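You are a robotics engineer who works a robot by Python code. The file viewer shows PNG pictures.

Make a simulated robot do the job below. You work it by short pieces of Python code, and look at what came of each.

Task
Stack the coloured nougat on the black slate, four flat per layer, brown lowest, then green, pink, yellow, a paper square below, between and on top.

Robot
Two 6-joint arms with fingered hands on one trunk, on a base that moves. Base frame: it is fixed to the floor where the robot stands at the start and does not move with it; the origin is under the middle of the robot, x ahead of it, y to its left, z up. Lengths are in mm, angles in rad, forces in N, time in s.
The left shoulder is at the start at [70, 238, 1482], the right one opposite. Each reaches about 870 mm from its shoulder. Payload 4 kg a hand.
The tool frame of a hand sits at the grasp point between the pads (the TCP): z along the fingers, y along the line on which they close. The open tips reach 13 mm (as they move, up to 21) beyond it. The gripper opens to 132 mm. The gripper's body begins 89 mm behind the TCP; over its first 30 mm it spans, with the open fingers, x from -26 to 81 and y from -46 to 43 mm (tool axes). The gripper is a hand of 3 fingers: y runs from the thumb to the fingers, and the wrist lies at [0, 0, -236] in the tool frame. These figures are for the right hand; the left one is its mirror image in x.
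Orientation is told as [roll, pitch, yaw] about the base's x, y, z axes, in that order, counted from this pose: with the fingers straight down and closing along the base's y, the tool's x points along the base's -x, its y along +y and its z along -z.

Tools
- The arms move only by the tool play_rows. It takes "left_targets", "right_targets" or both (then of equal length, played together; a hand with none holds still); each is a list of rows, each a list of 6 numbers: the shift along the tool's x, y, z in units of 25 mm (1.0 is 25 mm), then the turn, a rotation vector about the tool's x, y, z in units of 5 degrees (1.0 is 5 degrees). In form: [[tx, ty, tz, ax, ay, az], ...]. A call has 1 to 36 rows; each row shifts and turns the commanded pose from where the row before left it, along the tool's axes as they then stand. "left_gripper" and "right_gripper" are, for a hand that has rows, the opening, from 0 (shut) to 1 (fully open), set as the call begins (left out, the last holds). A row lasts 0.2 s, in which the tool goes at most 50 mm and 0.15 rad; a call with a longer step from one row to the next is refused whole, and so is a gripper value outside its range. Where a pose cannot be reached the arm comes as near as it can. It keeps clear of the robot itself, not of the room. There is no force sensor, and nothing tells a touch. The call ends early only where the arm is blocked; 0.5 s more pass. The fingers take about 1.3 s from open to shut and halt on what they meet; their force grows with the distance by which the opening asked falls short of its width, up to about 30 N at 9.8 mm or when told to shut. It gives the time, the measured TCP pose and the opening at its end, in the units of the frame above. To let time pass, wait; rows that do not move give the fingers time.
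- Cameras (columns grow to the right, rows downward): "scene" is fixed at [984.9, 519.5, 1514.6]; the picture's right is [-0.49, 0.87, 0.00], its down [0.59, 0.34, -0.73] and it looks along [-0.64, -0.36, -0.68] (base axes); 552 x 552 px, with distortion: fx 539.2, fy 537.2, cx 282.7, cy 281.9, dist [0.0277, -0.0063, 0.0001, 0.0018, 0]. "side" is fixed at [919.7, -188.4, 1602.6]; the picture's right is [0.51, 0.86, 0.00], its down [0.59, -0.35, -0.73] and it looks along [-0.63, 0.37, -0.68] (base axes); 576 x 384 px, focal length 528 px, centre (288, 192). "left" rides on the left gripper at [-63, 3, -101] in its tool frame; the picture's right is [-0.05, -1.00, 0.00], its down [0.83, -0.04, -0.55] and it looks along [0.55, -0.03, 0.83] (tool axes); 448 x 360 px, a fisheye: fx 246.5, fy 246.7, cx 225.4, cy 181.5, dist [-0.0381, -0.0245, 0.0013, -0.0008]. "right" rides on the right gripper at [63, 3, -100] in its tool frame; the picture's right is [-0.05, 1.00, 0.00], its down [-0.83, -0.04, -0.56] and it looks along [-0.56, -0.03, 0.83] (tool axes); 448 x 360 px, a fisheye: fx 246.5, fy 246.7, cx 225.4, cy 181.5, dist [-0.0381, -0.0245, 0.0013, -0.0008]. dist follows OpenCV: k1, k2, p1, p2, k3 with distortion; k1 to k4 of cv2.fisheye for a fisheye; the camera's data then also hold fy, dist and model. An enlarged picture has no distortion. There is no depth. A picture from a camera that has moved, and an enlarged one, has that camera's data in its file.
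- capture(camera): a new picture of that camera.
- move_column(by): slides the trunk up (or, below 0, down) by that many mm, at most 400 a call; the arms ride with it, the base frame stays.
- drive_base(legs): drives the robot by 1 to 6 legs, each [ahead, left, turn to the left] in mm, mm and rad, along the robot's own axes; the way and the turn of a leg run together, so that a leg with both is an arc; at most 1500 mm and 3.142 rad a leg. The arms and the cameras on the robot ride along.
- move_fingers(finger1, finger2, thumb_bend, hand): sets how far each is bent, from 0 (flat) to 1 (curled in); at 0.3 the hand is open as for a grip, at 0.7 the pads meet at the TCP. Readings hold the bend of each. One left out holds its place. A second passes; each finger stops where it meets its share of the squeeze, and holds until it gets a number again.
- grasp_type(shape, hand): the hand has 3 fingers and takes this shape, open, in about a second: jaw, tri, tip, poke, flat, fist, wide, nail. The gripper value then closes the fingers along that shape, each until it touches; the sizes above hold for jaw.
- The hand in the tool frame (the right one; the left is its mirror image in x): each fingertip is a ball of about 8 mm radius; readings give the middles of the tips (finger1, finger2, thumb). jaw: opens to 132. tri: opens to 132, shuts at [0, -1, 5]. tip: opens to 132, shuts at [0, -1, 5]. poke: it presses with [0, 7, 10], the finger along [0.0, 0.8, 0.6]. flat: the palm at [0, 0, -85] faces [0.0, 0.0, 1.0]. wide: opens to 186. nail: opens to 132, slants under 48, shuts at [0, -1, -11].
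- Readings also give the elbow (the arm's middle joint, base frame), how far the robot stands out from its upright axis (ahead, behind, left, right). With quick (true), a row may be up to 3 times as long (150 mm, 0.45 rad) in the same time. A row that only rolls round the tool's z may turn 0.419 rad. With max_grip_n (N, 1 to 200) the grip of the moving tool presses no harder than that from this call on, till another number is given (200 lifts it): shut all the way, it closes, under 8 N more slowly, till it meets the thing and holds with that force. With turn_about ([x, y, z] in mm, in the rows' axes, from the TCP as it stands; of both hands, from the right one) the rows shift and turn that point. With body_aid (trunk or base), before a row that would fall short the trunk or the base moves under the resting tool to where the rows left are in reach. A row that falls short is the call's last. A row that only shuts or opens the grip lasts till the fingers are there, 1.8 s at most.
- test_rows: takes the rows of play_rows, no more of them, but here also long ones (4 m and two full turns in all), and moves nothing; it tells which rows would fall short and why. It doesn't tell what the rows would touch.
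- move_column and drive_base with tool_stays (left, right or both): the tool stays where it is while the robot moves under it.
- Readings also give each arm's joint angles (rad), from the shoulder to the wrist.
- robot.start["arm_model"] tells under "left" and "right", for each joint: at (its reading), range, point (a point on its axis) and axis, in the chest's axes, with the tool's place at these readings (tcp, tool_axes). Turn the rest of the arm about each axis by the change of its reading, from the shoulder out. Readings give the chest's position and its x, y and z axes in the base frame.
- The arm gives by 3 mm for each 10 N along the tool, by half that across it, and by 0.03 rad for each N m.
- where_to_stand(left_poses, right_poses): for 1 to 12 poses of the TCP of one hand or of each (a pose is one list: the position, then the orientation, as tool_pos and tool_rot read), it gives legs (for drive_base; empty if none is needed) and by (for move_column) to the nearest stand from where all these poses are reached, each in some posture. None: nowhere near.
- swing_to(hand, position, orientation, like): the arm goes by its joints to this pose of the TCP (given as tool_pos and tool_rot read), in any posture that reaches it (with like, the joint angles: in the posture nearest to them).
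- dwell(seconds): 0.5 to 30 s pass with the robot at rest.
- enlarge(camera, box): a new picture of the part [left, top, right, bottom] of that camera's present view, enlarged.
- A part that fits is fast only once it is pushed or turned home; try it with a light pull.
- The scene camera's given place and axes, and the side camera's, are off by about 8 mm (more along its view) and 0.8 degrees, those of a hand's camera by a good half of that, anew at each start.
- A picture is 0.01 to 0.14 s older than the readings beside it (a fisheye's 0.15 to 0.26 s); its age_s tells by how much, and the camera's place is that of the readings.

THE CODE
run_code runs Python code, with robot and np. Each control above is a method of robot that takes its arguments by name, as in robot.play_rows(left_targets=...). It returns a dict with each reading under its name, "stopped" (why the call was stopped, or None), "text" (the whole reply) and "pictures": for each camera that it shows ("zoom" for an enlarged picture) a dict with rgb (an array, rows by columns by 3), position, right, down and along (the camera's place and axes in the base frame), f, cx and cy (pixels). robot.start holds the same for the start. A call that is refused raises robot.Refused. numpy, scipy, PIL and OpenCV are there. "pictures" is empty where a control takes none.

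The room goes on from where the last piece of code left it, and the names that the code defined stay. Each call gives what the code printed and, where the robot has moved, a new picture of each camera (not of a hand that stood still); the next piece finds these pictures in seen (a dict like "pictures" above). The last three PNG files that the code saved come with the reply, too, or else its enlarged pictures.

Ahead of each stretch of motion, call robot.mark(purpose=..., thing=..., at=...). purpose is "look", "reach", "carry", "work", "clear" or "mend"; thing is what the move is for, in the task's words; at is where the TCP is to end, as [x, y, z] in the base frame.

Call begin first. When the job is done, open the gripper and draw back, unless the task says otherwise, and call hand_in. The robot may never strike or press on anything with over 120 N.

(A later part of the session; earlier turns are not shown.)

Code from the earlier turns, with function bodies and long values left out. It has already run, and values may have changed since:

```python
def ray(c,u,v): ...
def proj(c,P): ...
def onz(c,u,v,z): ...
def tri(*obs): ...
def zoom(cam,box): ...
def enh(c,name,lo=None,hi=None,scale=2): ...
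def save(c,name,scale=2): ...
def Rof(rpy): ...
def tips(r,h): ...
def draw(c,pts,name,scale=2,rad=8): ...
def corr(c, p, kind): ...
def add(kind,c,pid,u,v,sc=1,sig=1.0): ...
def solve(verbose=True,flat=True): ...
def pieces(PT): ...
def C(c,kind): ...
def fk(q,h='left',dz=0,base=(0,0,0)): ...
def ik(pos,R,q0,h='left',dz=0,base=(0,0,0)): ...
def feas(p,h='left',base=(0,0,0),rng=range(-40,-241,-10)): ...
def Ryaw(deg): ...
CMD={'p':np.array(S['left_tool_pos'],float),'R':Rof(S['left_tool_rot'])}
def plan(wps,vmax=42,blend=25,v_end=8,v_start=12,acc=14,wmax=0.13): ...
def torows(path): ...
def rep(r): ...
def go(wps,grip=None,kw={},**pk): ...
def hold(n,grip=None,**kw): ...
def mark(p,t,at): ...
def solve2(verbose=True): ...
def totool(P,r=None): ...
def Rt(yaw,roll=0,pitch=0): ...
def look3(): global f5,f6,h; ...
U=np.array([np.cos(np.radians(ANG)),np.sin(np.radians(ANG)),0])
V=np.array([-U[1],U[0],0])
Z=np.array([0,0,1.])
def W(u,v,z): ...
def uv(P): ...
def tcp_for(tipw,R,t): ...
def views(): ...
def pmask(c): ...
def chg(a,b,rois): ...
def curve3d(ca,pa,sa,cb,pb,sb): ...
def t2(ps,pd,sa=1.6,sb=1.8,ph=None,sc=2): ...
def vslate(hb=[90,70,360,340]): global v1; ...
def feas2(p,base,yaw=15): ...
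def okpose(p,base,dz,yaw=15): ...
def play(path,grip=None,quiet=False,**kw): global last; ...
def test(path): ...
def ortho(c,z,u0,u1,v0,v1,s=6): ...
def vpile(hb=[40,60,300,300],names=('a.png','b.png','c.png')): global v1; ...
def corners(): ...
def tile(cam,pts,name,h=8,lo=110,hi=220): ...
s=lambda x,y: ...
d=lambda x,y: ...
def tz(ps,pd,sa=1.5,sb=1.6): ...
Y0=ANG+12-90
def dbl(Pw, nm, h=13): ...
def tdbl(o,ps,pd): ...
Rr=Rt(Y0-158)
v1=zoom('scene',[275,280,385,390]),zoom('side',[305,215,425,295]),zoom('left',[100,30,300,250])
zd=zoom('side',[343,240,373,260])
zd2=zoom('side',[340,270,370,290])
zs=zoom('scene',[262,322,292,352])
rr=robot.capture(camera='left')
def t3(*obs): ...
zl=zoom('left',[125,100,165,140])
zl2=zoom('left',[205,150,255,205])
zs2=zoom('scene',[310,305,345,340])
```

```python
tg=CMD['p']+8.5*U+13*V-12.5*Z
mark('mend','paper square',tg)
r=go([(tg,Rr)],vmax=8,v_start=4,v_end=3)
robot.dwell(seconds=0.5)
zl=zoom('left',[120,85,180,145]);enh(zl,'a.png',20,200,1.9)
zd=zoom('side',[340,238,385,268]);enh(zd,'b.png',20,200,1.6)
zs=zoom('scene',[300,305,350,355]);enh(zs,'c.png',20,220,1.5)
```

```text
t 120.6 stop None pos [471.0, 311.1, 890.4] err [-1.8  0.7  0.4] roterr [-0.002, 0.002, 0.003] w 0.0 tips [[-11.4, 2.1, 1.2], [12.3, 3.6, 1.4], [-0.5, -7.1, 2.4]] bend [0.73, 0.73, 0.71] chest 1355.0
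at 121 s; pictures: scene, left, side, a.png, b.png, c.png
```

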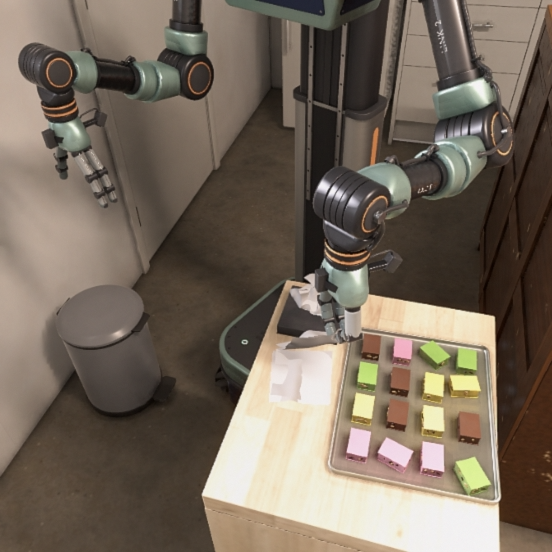

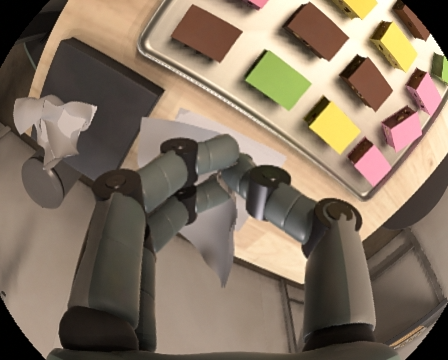

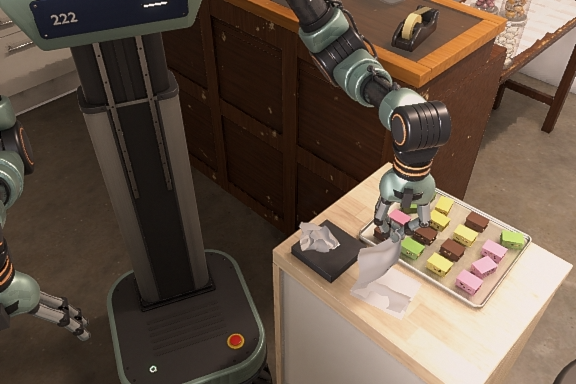

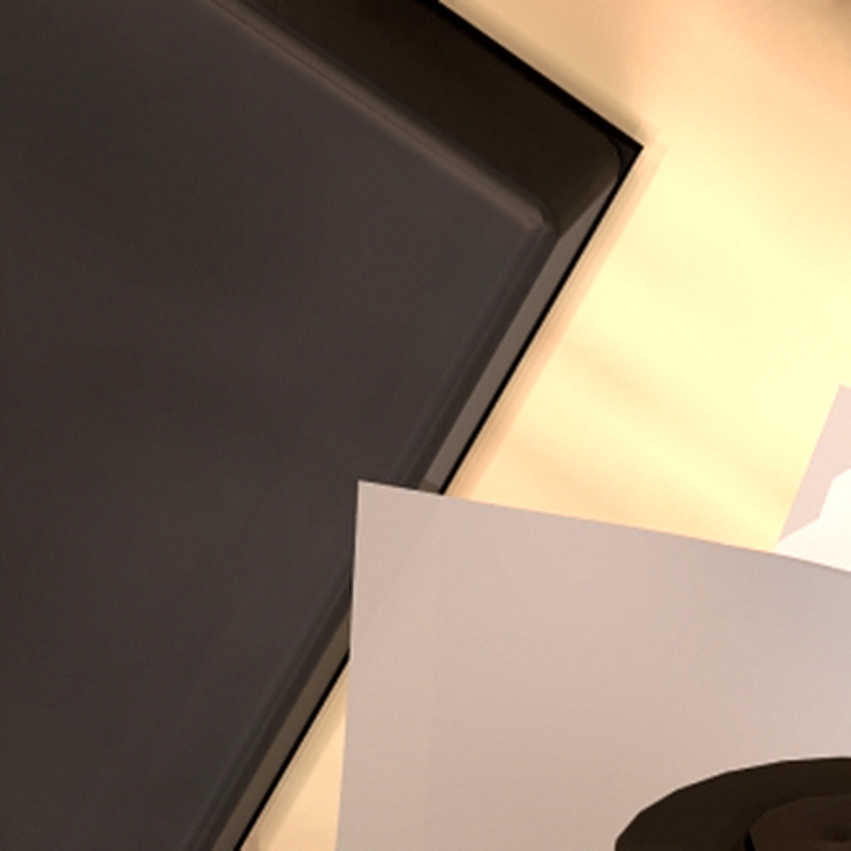

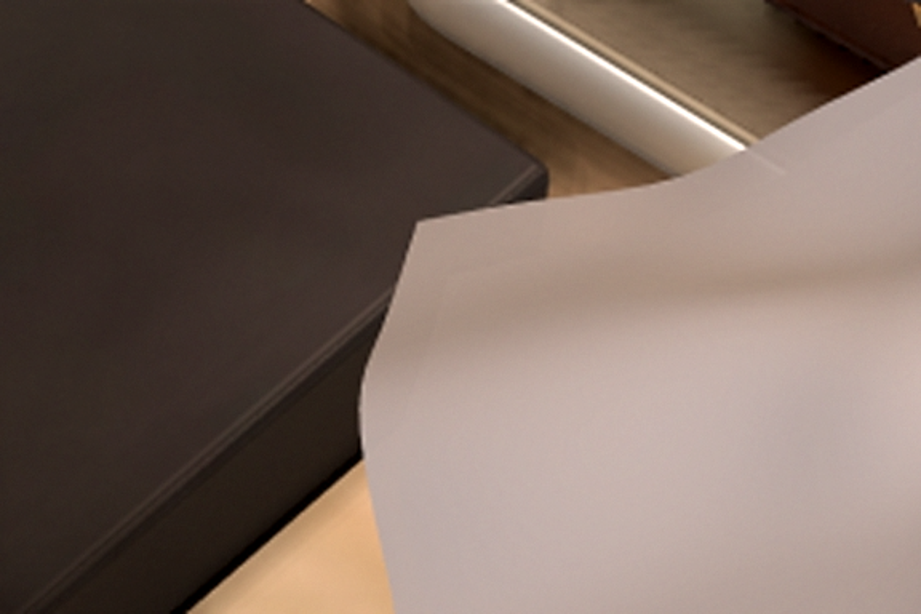

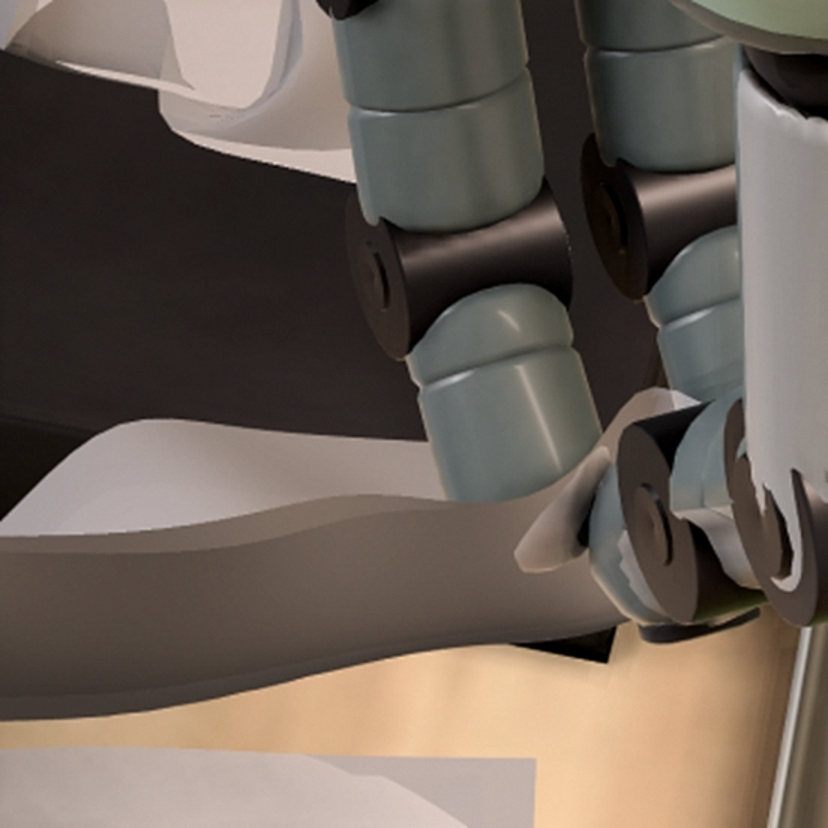

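```python
tg=CMD['p']+0.3*U-14*Z
mark('mend','paper square',tg)
r=go([(tg,Rr)],vmax=4,v_start=3,v_end=3)
robot.dwell(seconds=0.5)
zl=zoom('left',[115,80,185,150]);enh(zl,'a.png',20,200,1.9)
zd=zoom('side',[335,235,410,285]);enh(zd,'b.png',20,200,1.6)
zs=zoom('scene',[280,305,355,380]);enh(zs,'c.png',20,220,1.5)
```

```text
t 122.3 stop None pos [472.8, 311.1, 875.1] err [-0.2  0.6 -0.9] roterr [-0.002, 0.002, 0.003] w 0.0 tips [[-11.4, 2.1, 1.2], [12.3, 3.6, 1.4], [-0.5, -7.1, 2.4]] bend [0.73, 0.73, 0.71] chest 1355.0
at 123 s; pictures: scene, left, side, a.png, b.png, c.png
```

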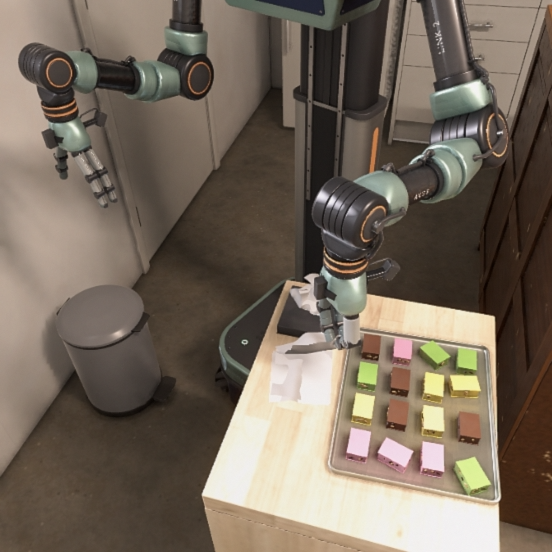

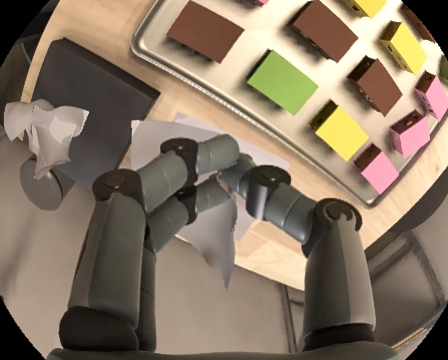

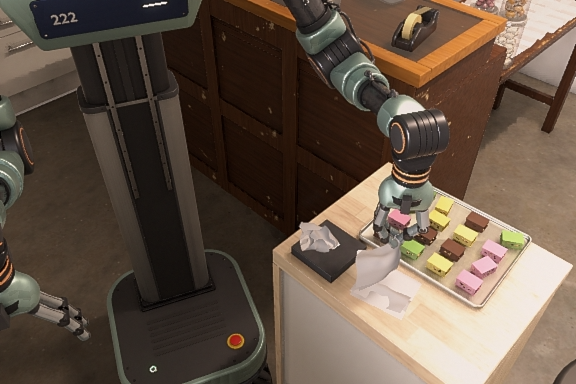

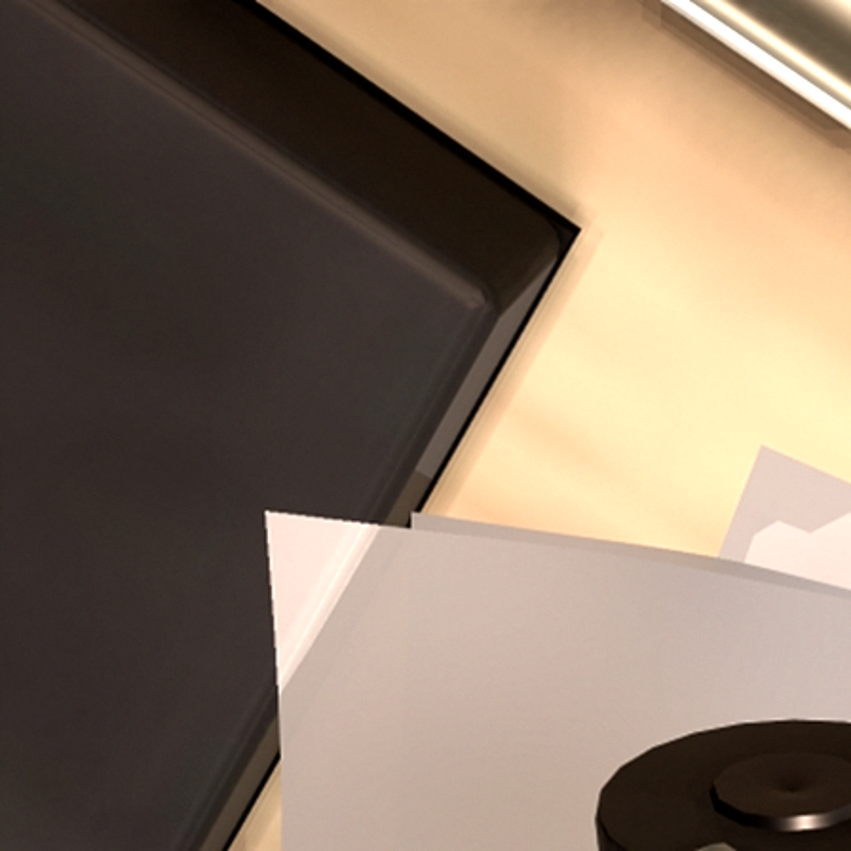

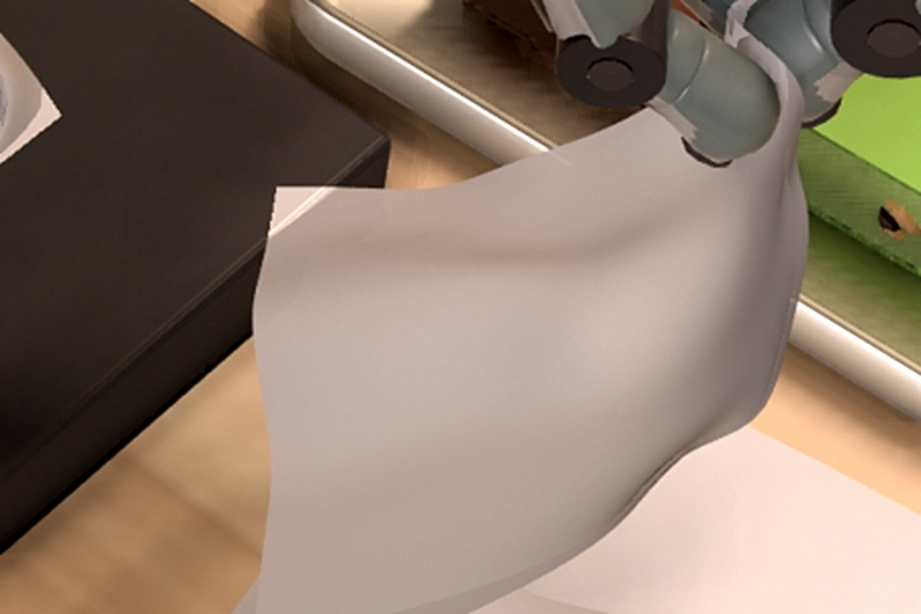

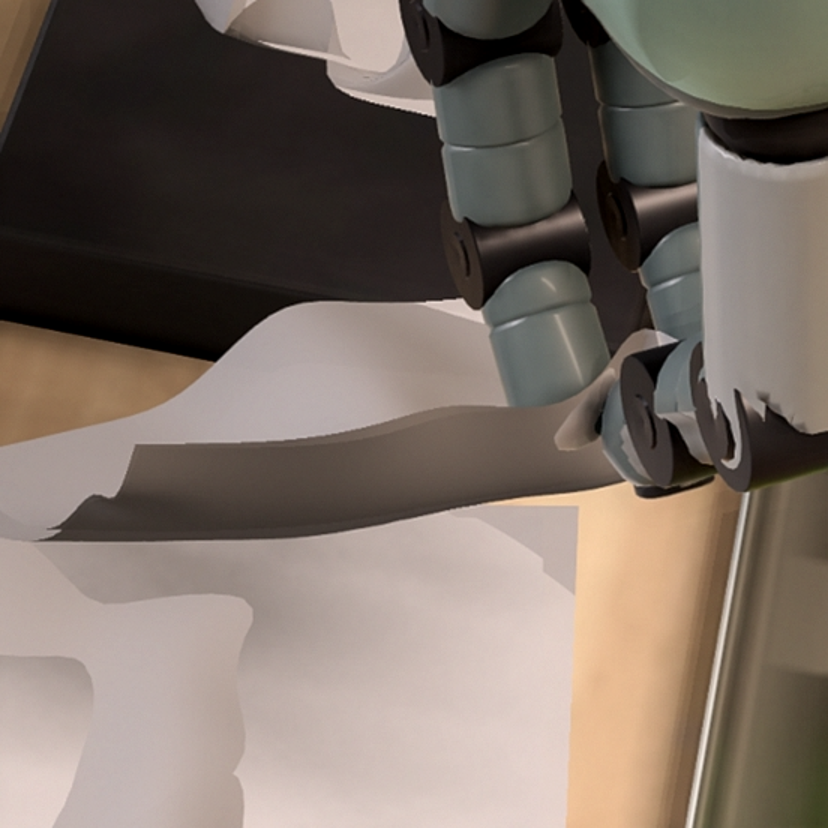

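```python
tg=CMD['p']-22*U+2*Z
mark('mend','paper square',tg)
r=go([(CMD['p']-8*U-2*Z,Rr),(tg,Rr)],vmax=6,v_start=4,v_end=3,blend=5)
def v3(sb=[270,280,360,370],db=[300,215,420,295],hb=[40,40,260,260]):
    global v1
    v1=zoom('scene',sb),zoom('side',db),zoom('left',hb)
    save(v1[0],'a.png',1.5);save(v1[1],'b.png',1.6);save(v1[2],'c.png',1.9)
v3()
```

```text
t 124.1 stop None pos [452.2, 305.9, 877.4] err [ 0.4  1.  -0.6] roterr [-0.002, -0.001, 0.003] w 0.0 tips [[-11.4, 2.1, 1.2], [12.3, 3.6, 1.4], [-0.5, -7.1, 2.4]] bend [0.73, 0.73, 0.71] chest 1355.0
at 124 s; pictures: scene, left, side, a.png, b.png, c.png
```

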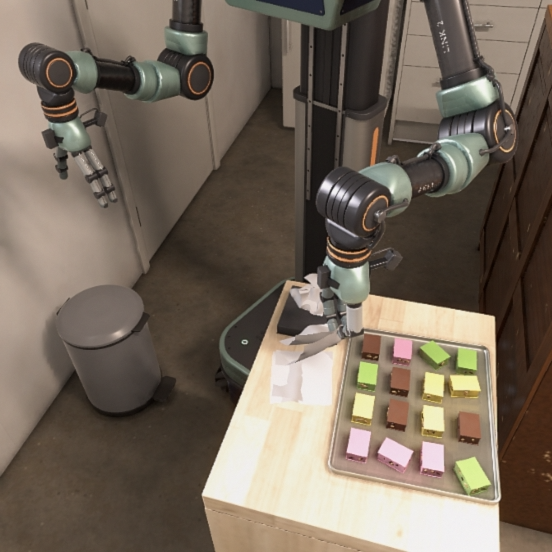

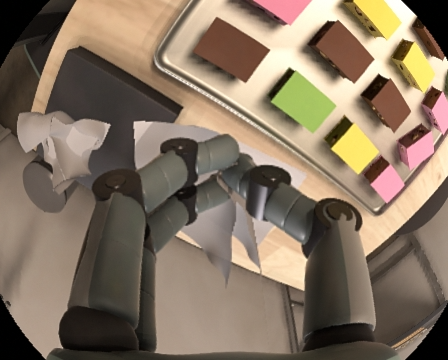

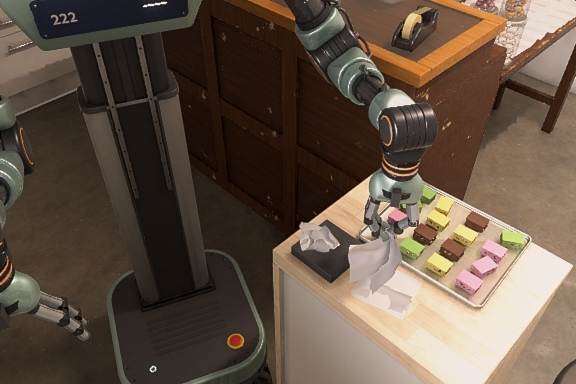

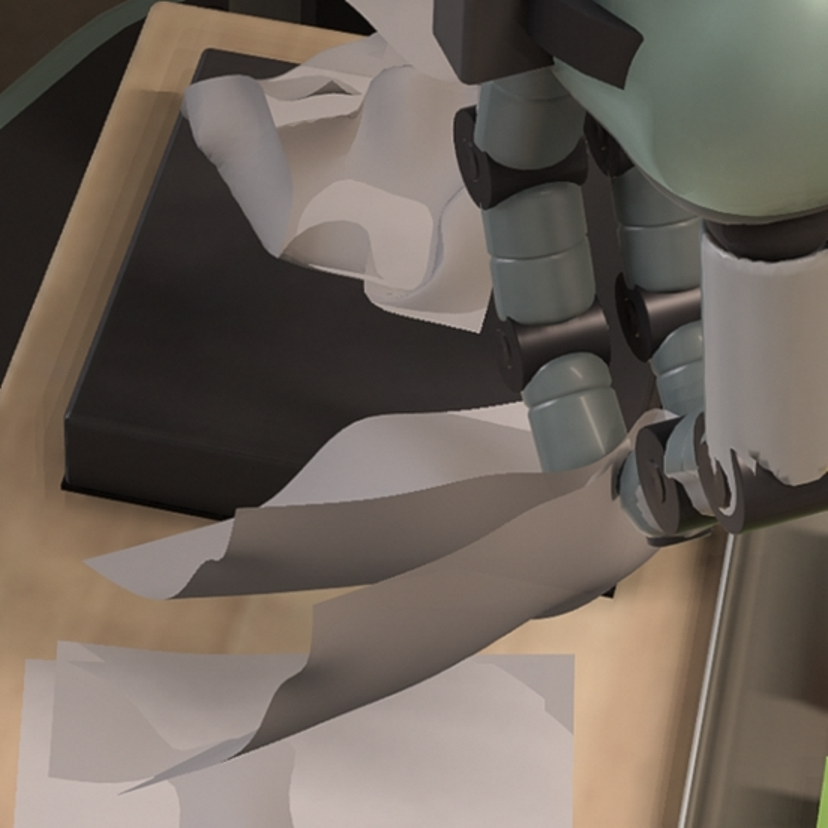

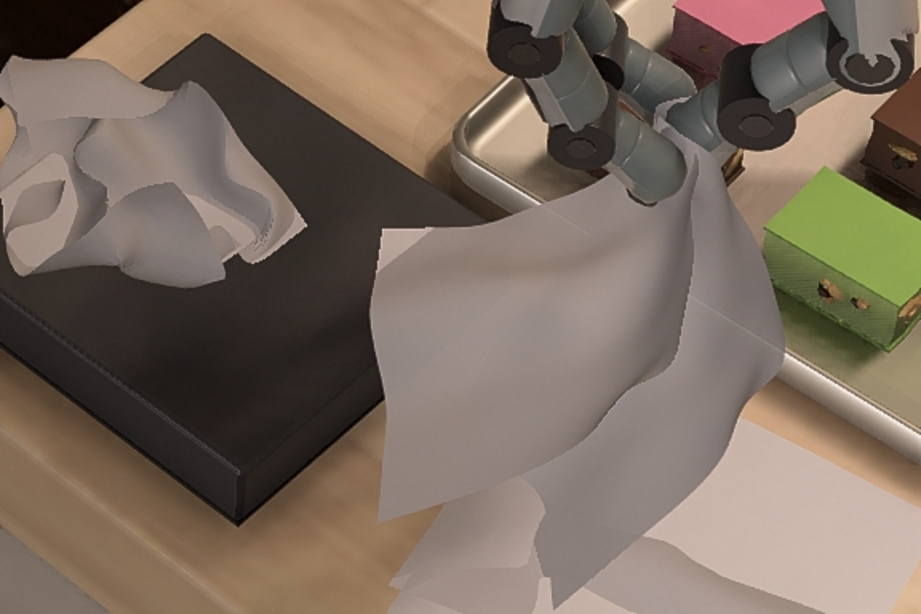

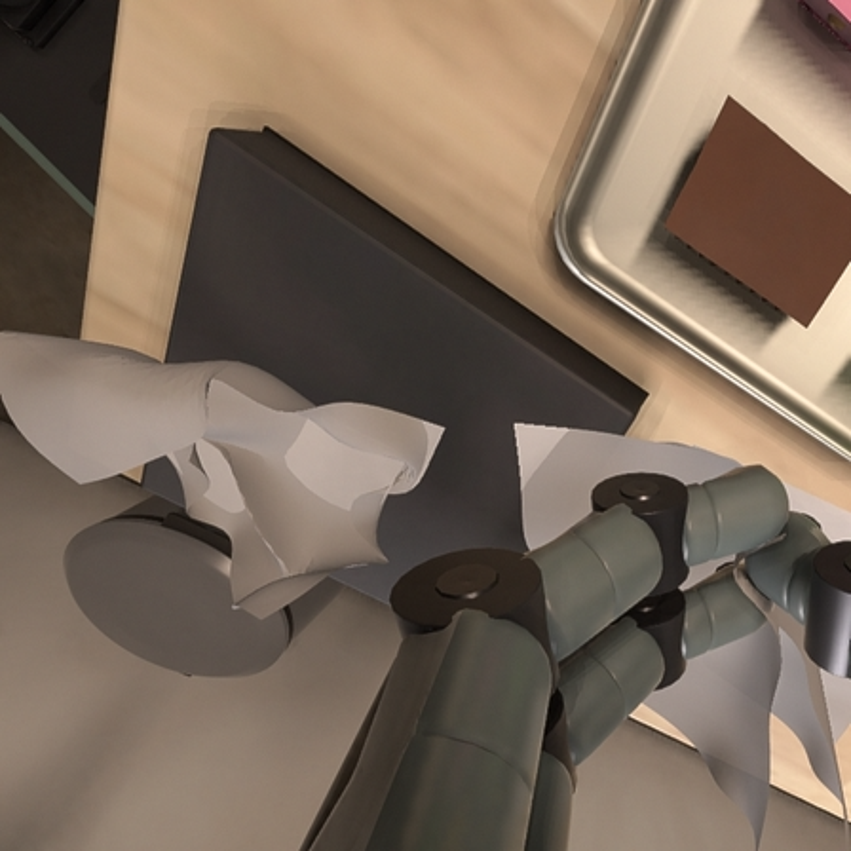

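```python
print(t2(None,(383,229),1.5,1.6,(515,423),1.9),t2((480,332),(306,227),1.5,1.6))
tg=CMD['p']-22*U+6*V+5*Z
mark('mend','paper square',tg)
r=go([(tg,Rr)],vmax=6,v_start=4,v_end=3,blend=5)
v3()
```

```text
[-128.1   32.6  821. ] [np.float64(0.0), np.float64(0.0)]
[-142.8   19.7  820.9] [np.float64(0.2), np.float64(0.2)]
[-128.1   32.6  821. ] [-142.8   19.7  820.9]
t 125.5 stop None pos [428.5, 304.1, 882.5] err [-0.5 -1.1 -0.5] roterr [-0.002, -0.001, 0.005] w 0.0 tips [[-11.4, 2.1, 1.2], [12.3, 3.6, 1.4], [-0.5, -7.1, 2.4]] bend [0.73, 0.73, 0.71] chest 1355.0
at 126 s; pictures: scene, left, side, a.png, b.png, c.png
```

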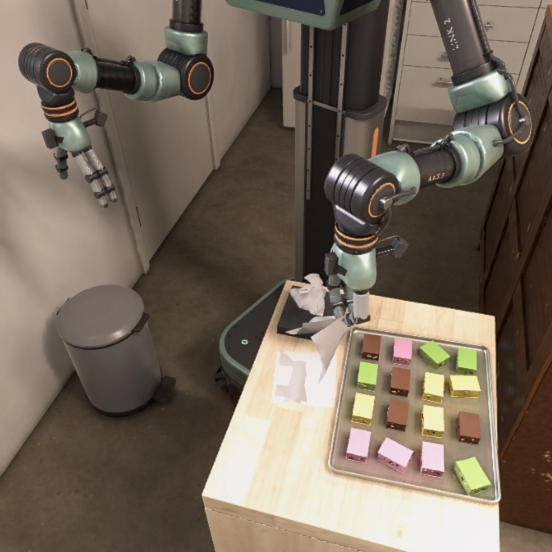

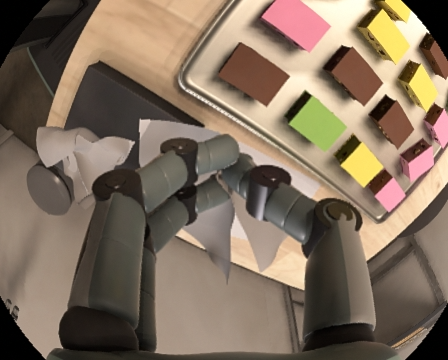

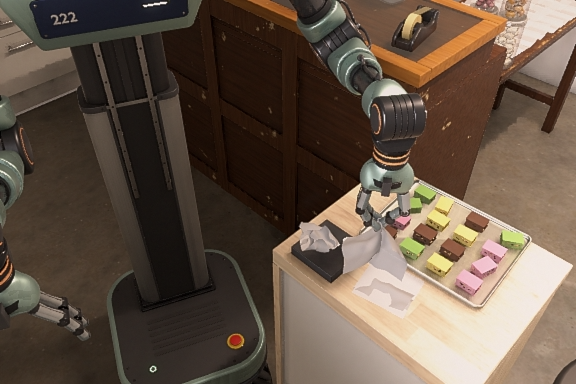

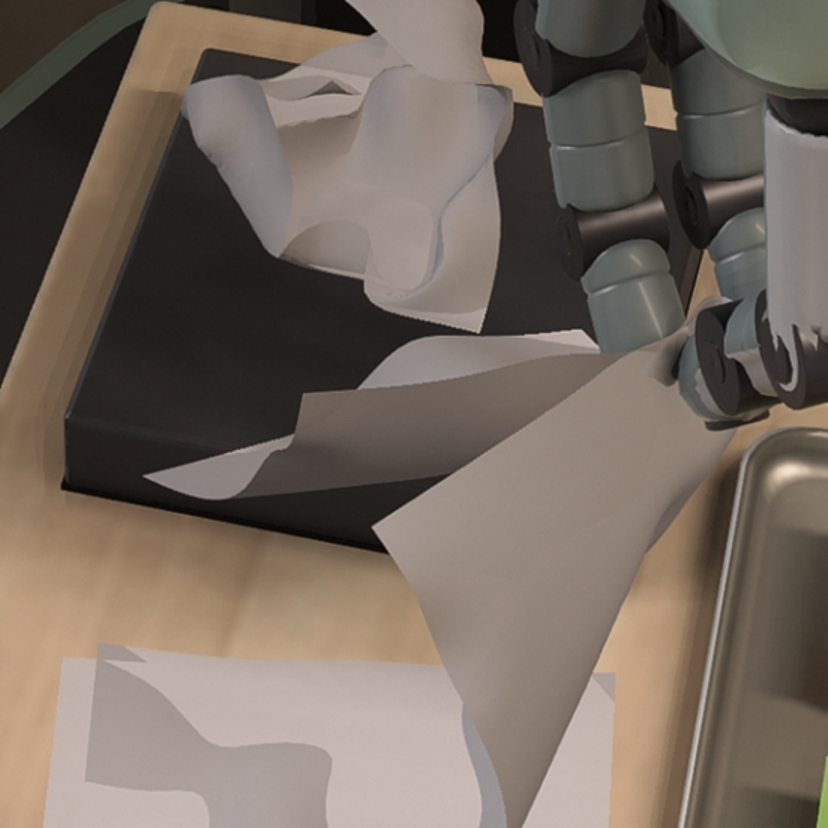

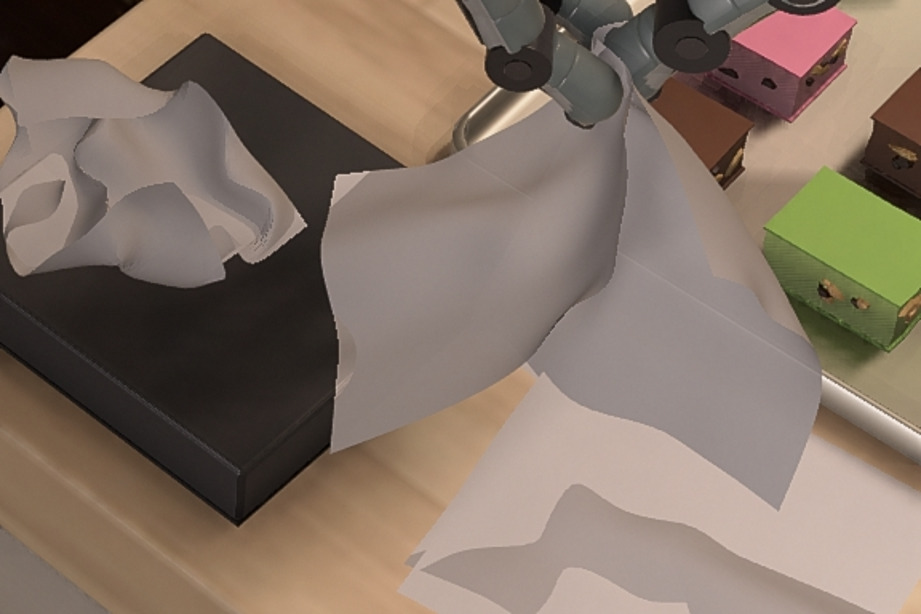

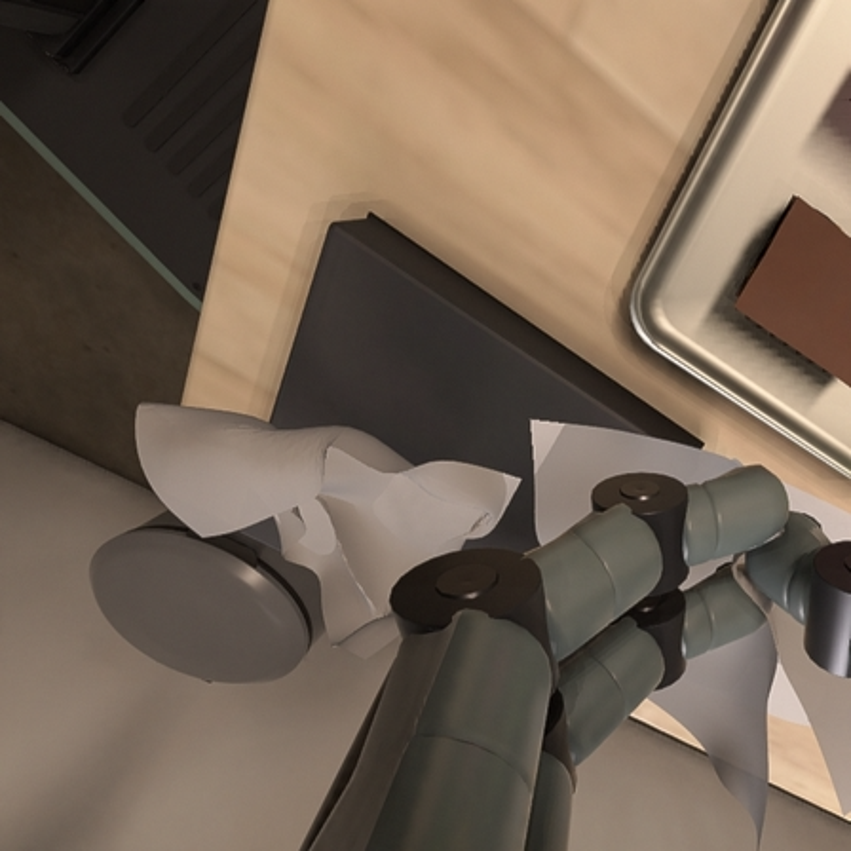

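```python
tg=CMD['p']+9*U-24*V-6*Z
mark('mend','paper square',tg)
r=go([(CMD['p']+7*U-8*V-3*Z,Rt(Y0-160)),(tg,Rt(Y0-166))],vmax=7,v_start=4,v_end=3,blend=5)
v3(sb=[265,285,375,395],db=[305,215,440,305])
```

```text
t 127.1 stop None pos [442.5, 283.9, 874.7] err [-1.3 -0.3 -2.3] roterr [-0.002, -0.001, 0.002] w 0.0 tips [[-11.4, 2.1, 1.2], [12.3, 3.6, 1.4], [-0.5, -7.1, 2.4]] bend [0.73, 0.73, 0.71] chest 1355.0
at 127 s; pictures: scene, left, side, a.png, b.png, c.png
```

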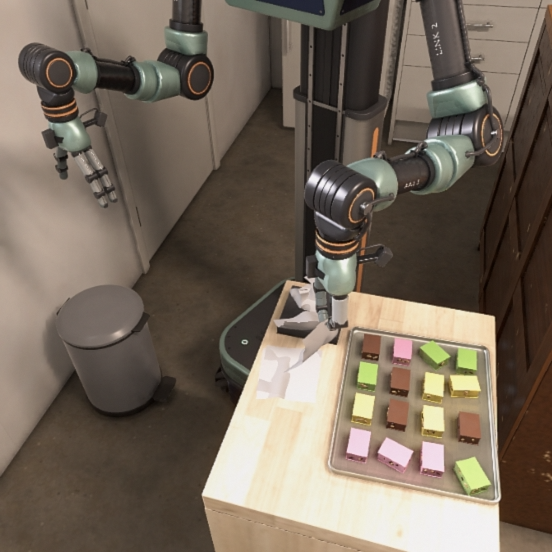

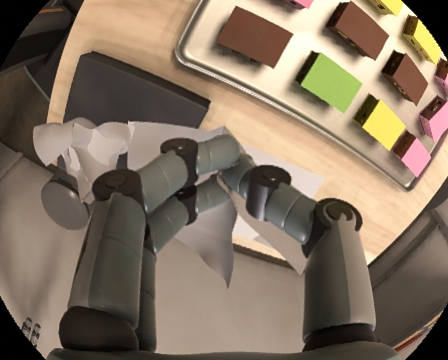

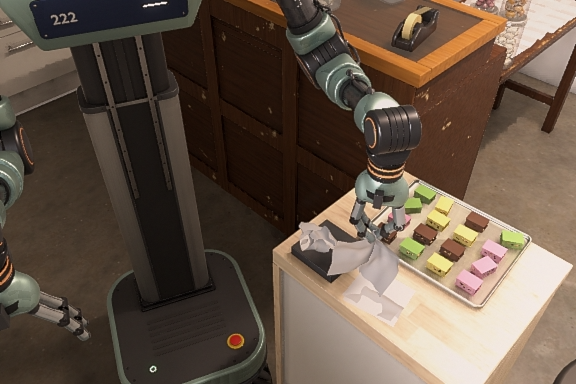

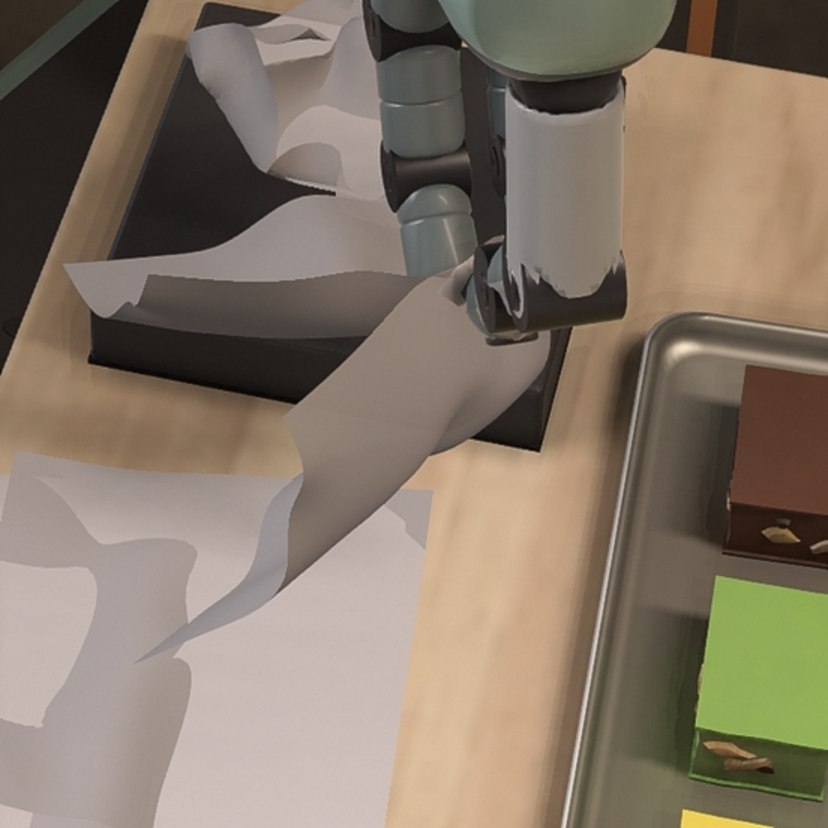

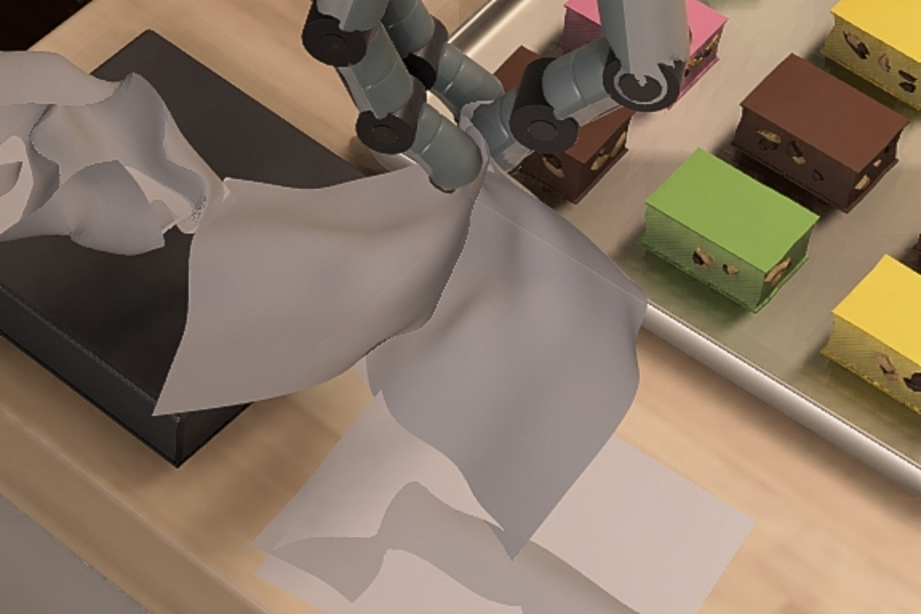

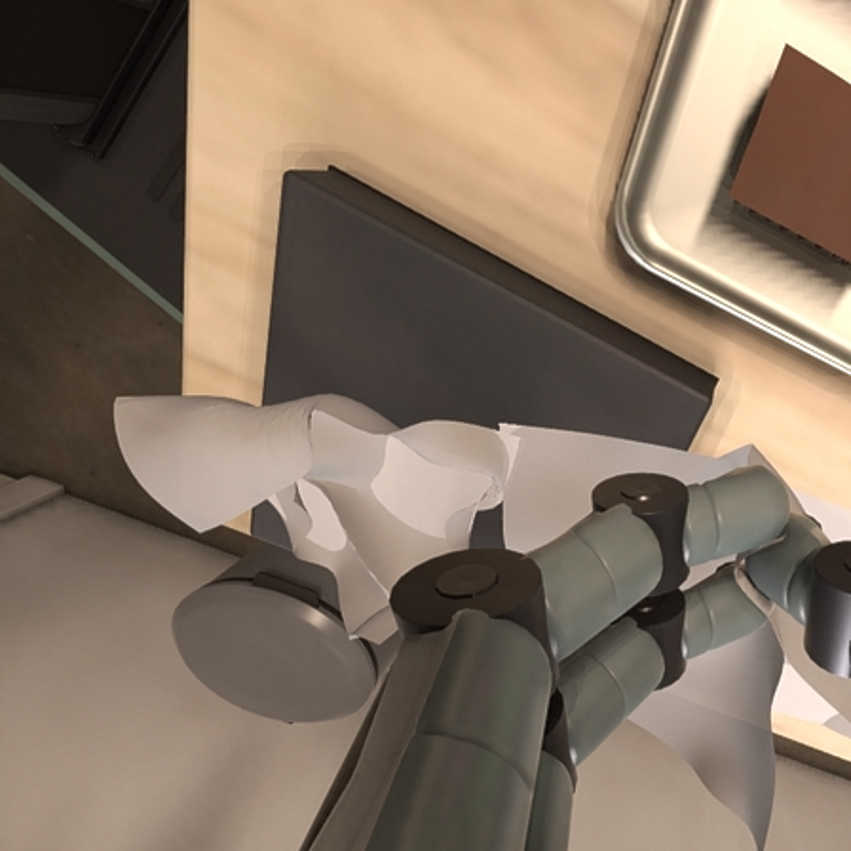

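```python
mark('clear','paper square',CMD['p'])
r=hold(4,grip=44,max_grip_n=200)
robot.dwell(seconds=0.5)
v3(sb=[245,280,375,410],db=[290,215,440,315],hb=[40,40,360,320])
```

```text
t 129.1 stop None pos [442.7, 283.7, 874.8] err [-1.1 -0.5 -2.2] roterr [-0.002, -0.001, 0.003] w 44.4 tips [[-12.3, 30.8, 5.8], [11.8, 31.5, 5.1], [-0.4, -31.2, 3.8]] bend [0.56, 0.56, 0.56] chest 1355.0
at 130 s; pictures: scene, left, side, a.png, b.png, c.png
```

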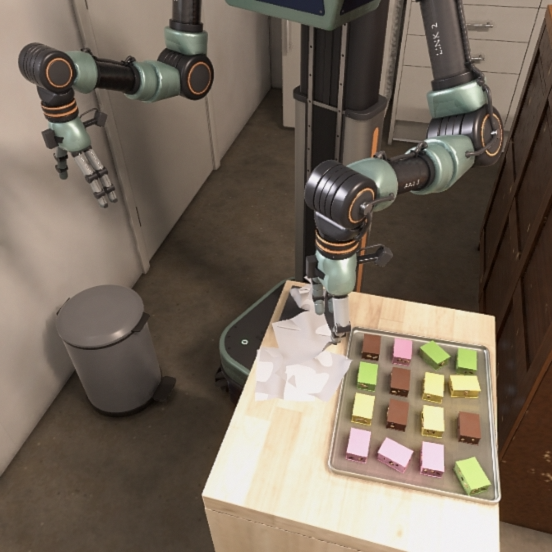

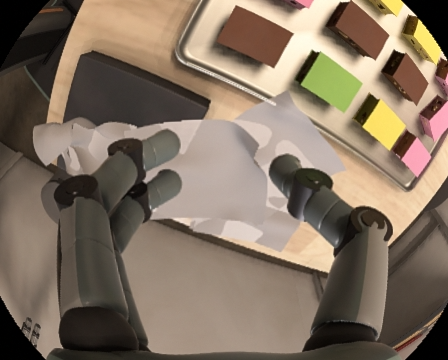

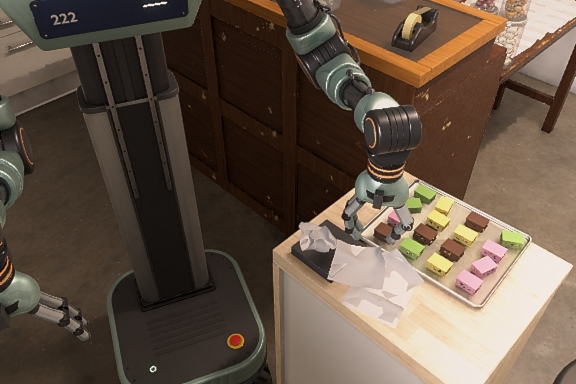

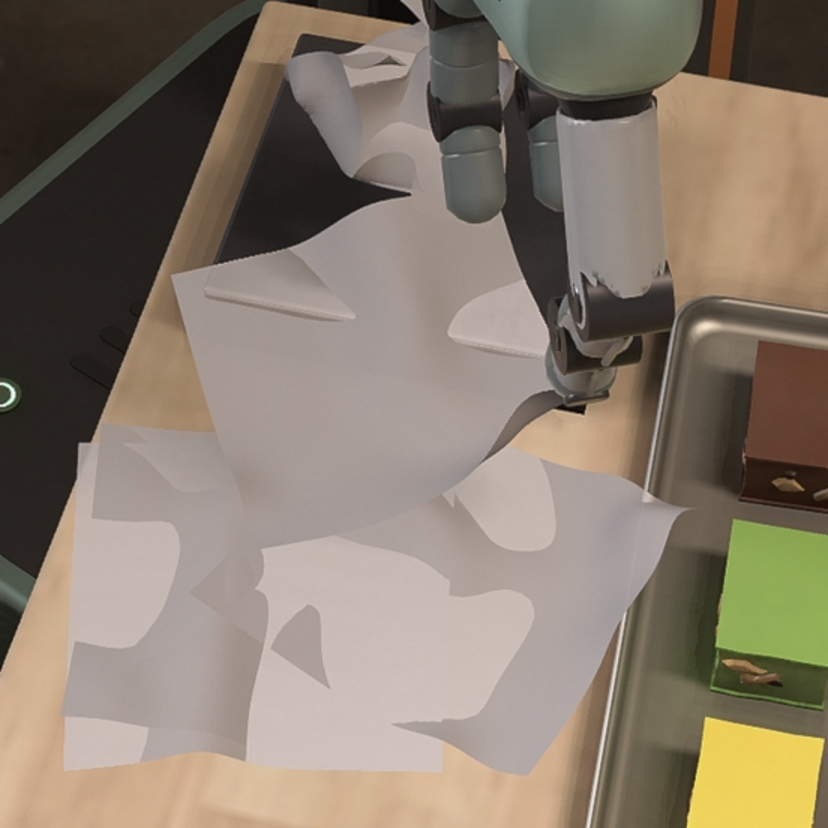

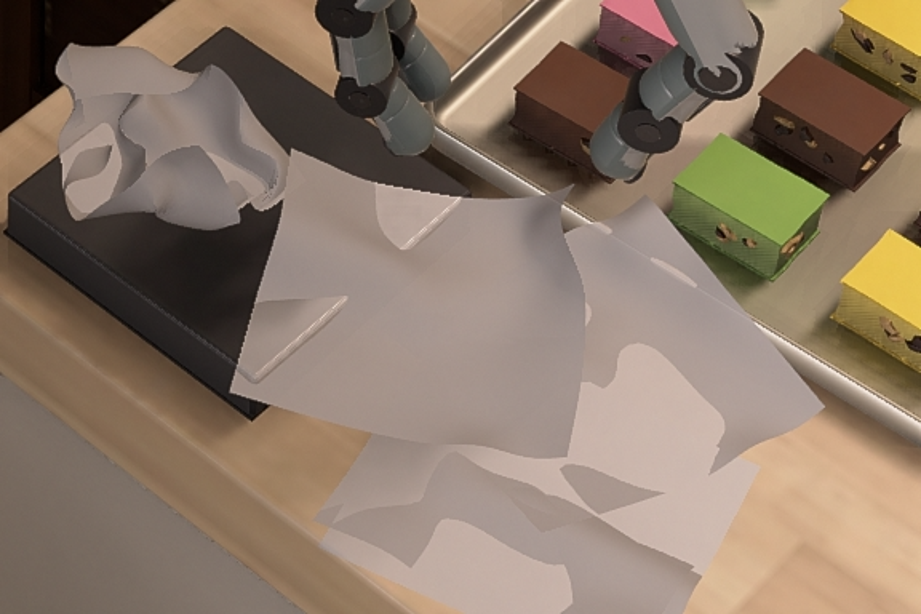

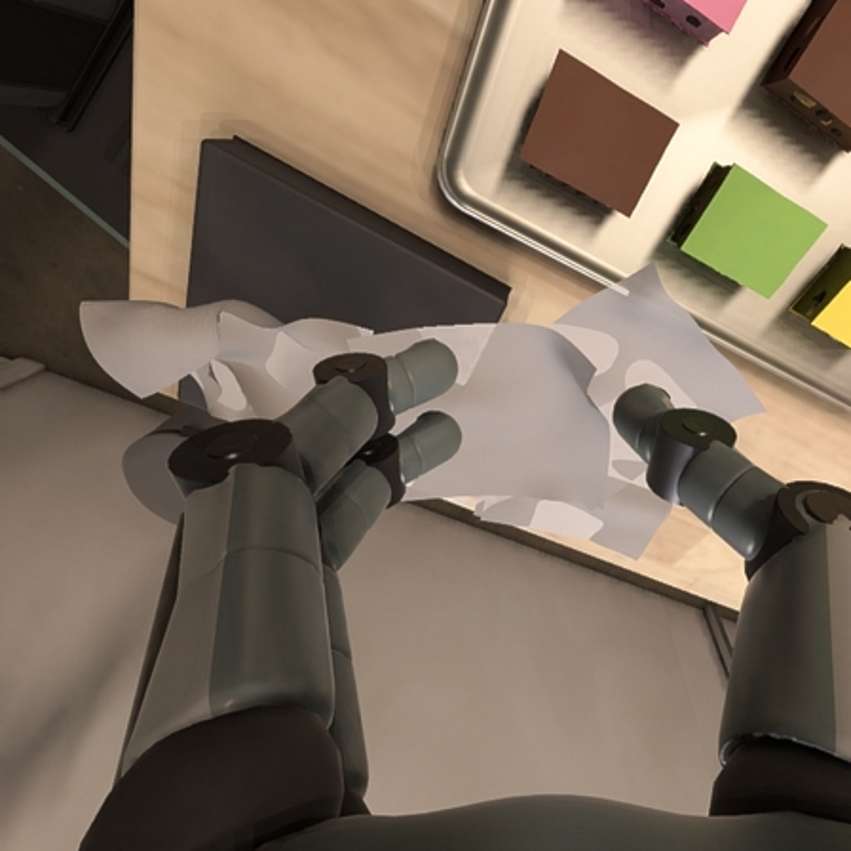

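```python
zs=zoom('scene',[283,275,333,325]);enh(zs,'a.png',40,215,1.7)
zd=zoom('side',[290,215,350,260]);enh(zd,'b.png',40,200,1.8)
zl=zoom('left',[25,105,145,200]);enh(zl,'c.png',40,215,2.2)
```

```text
at 130 s; pictures: a.png, b.png, c.png
```

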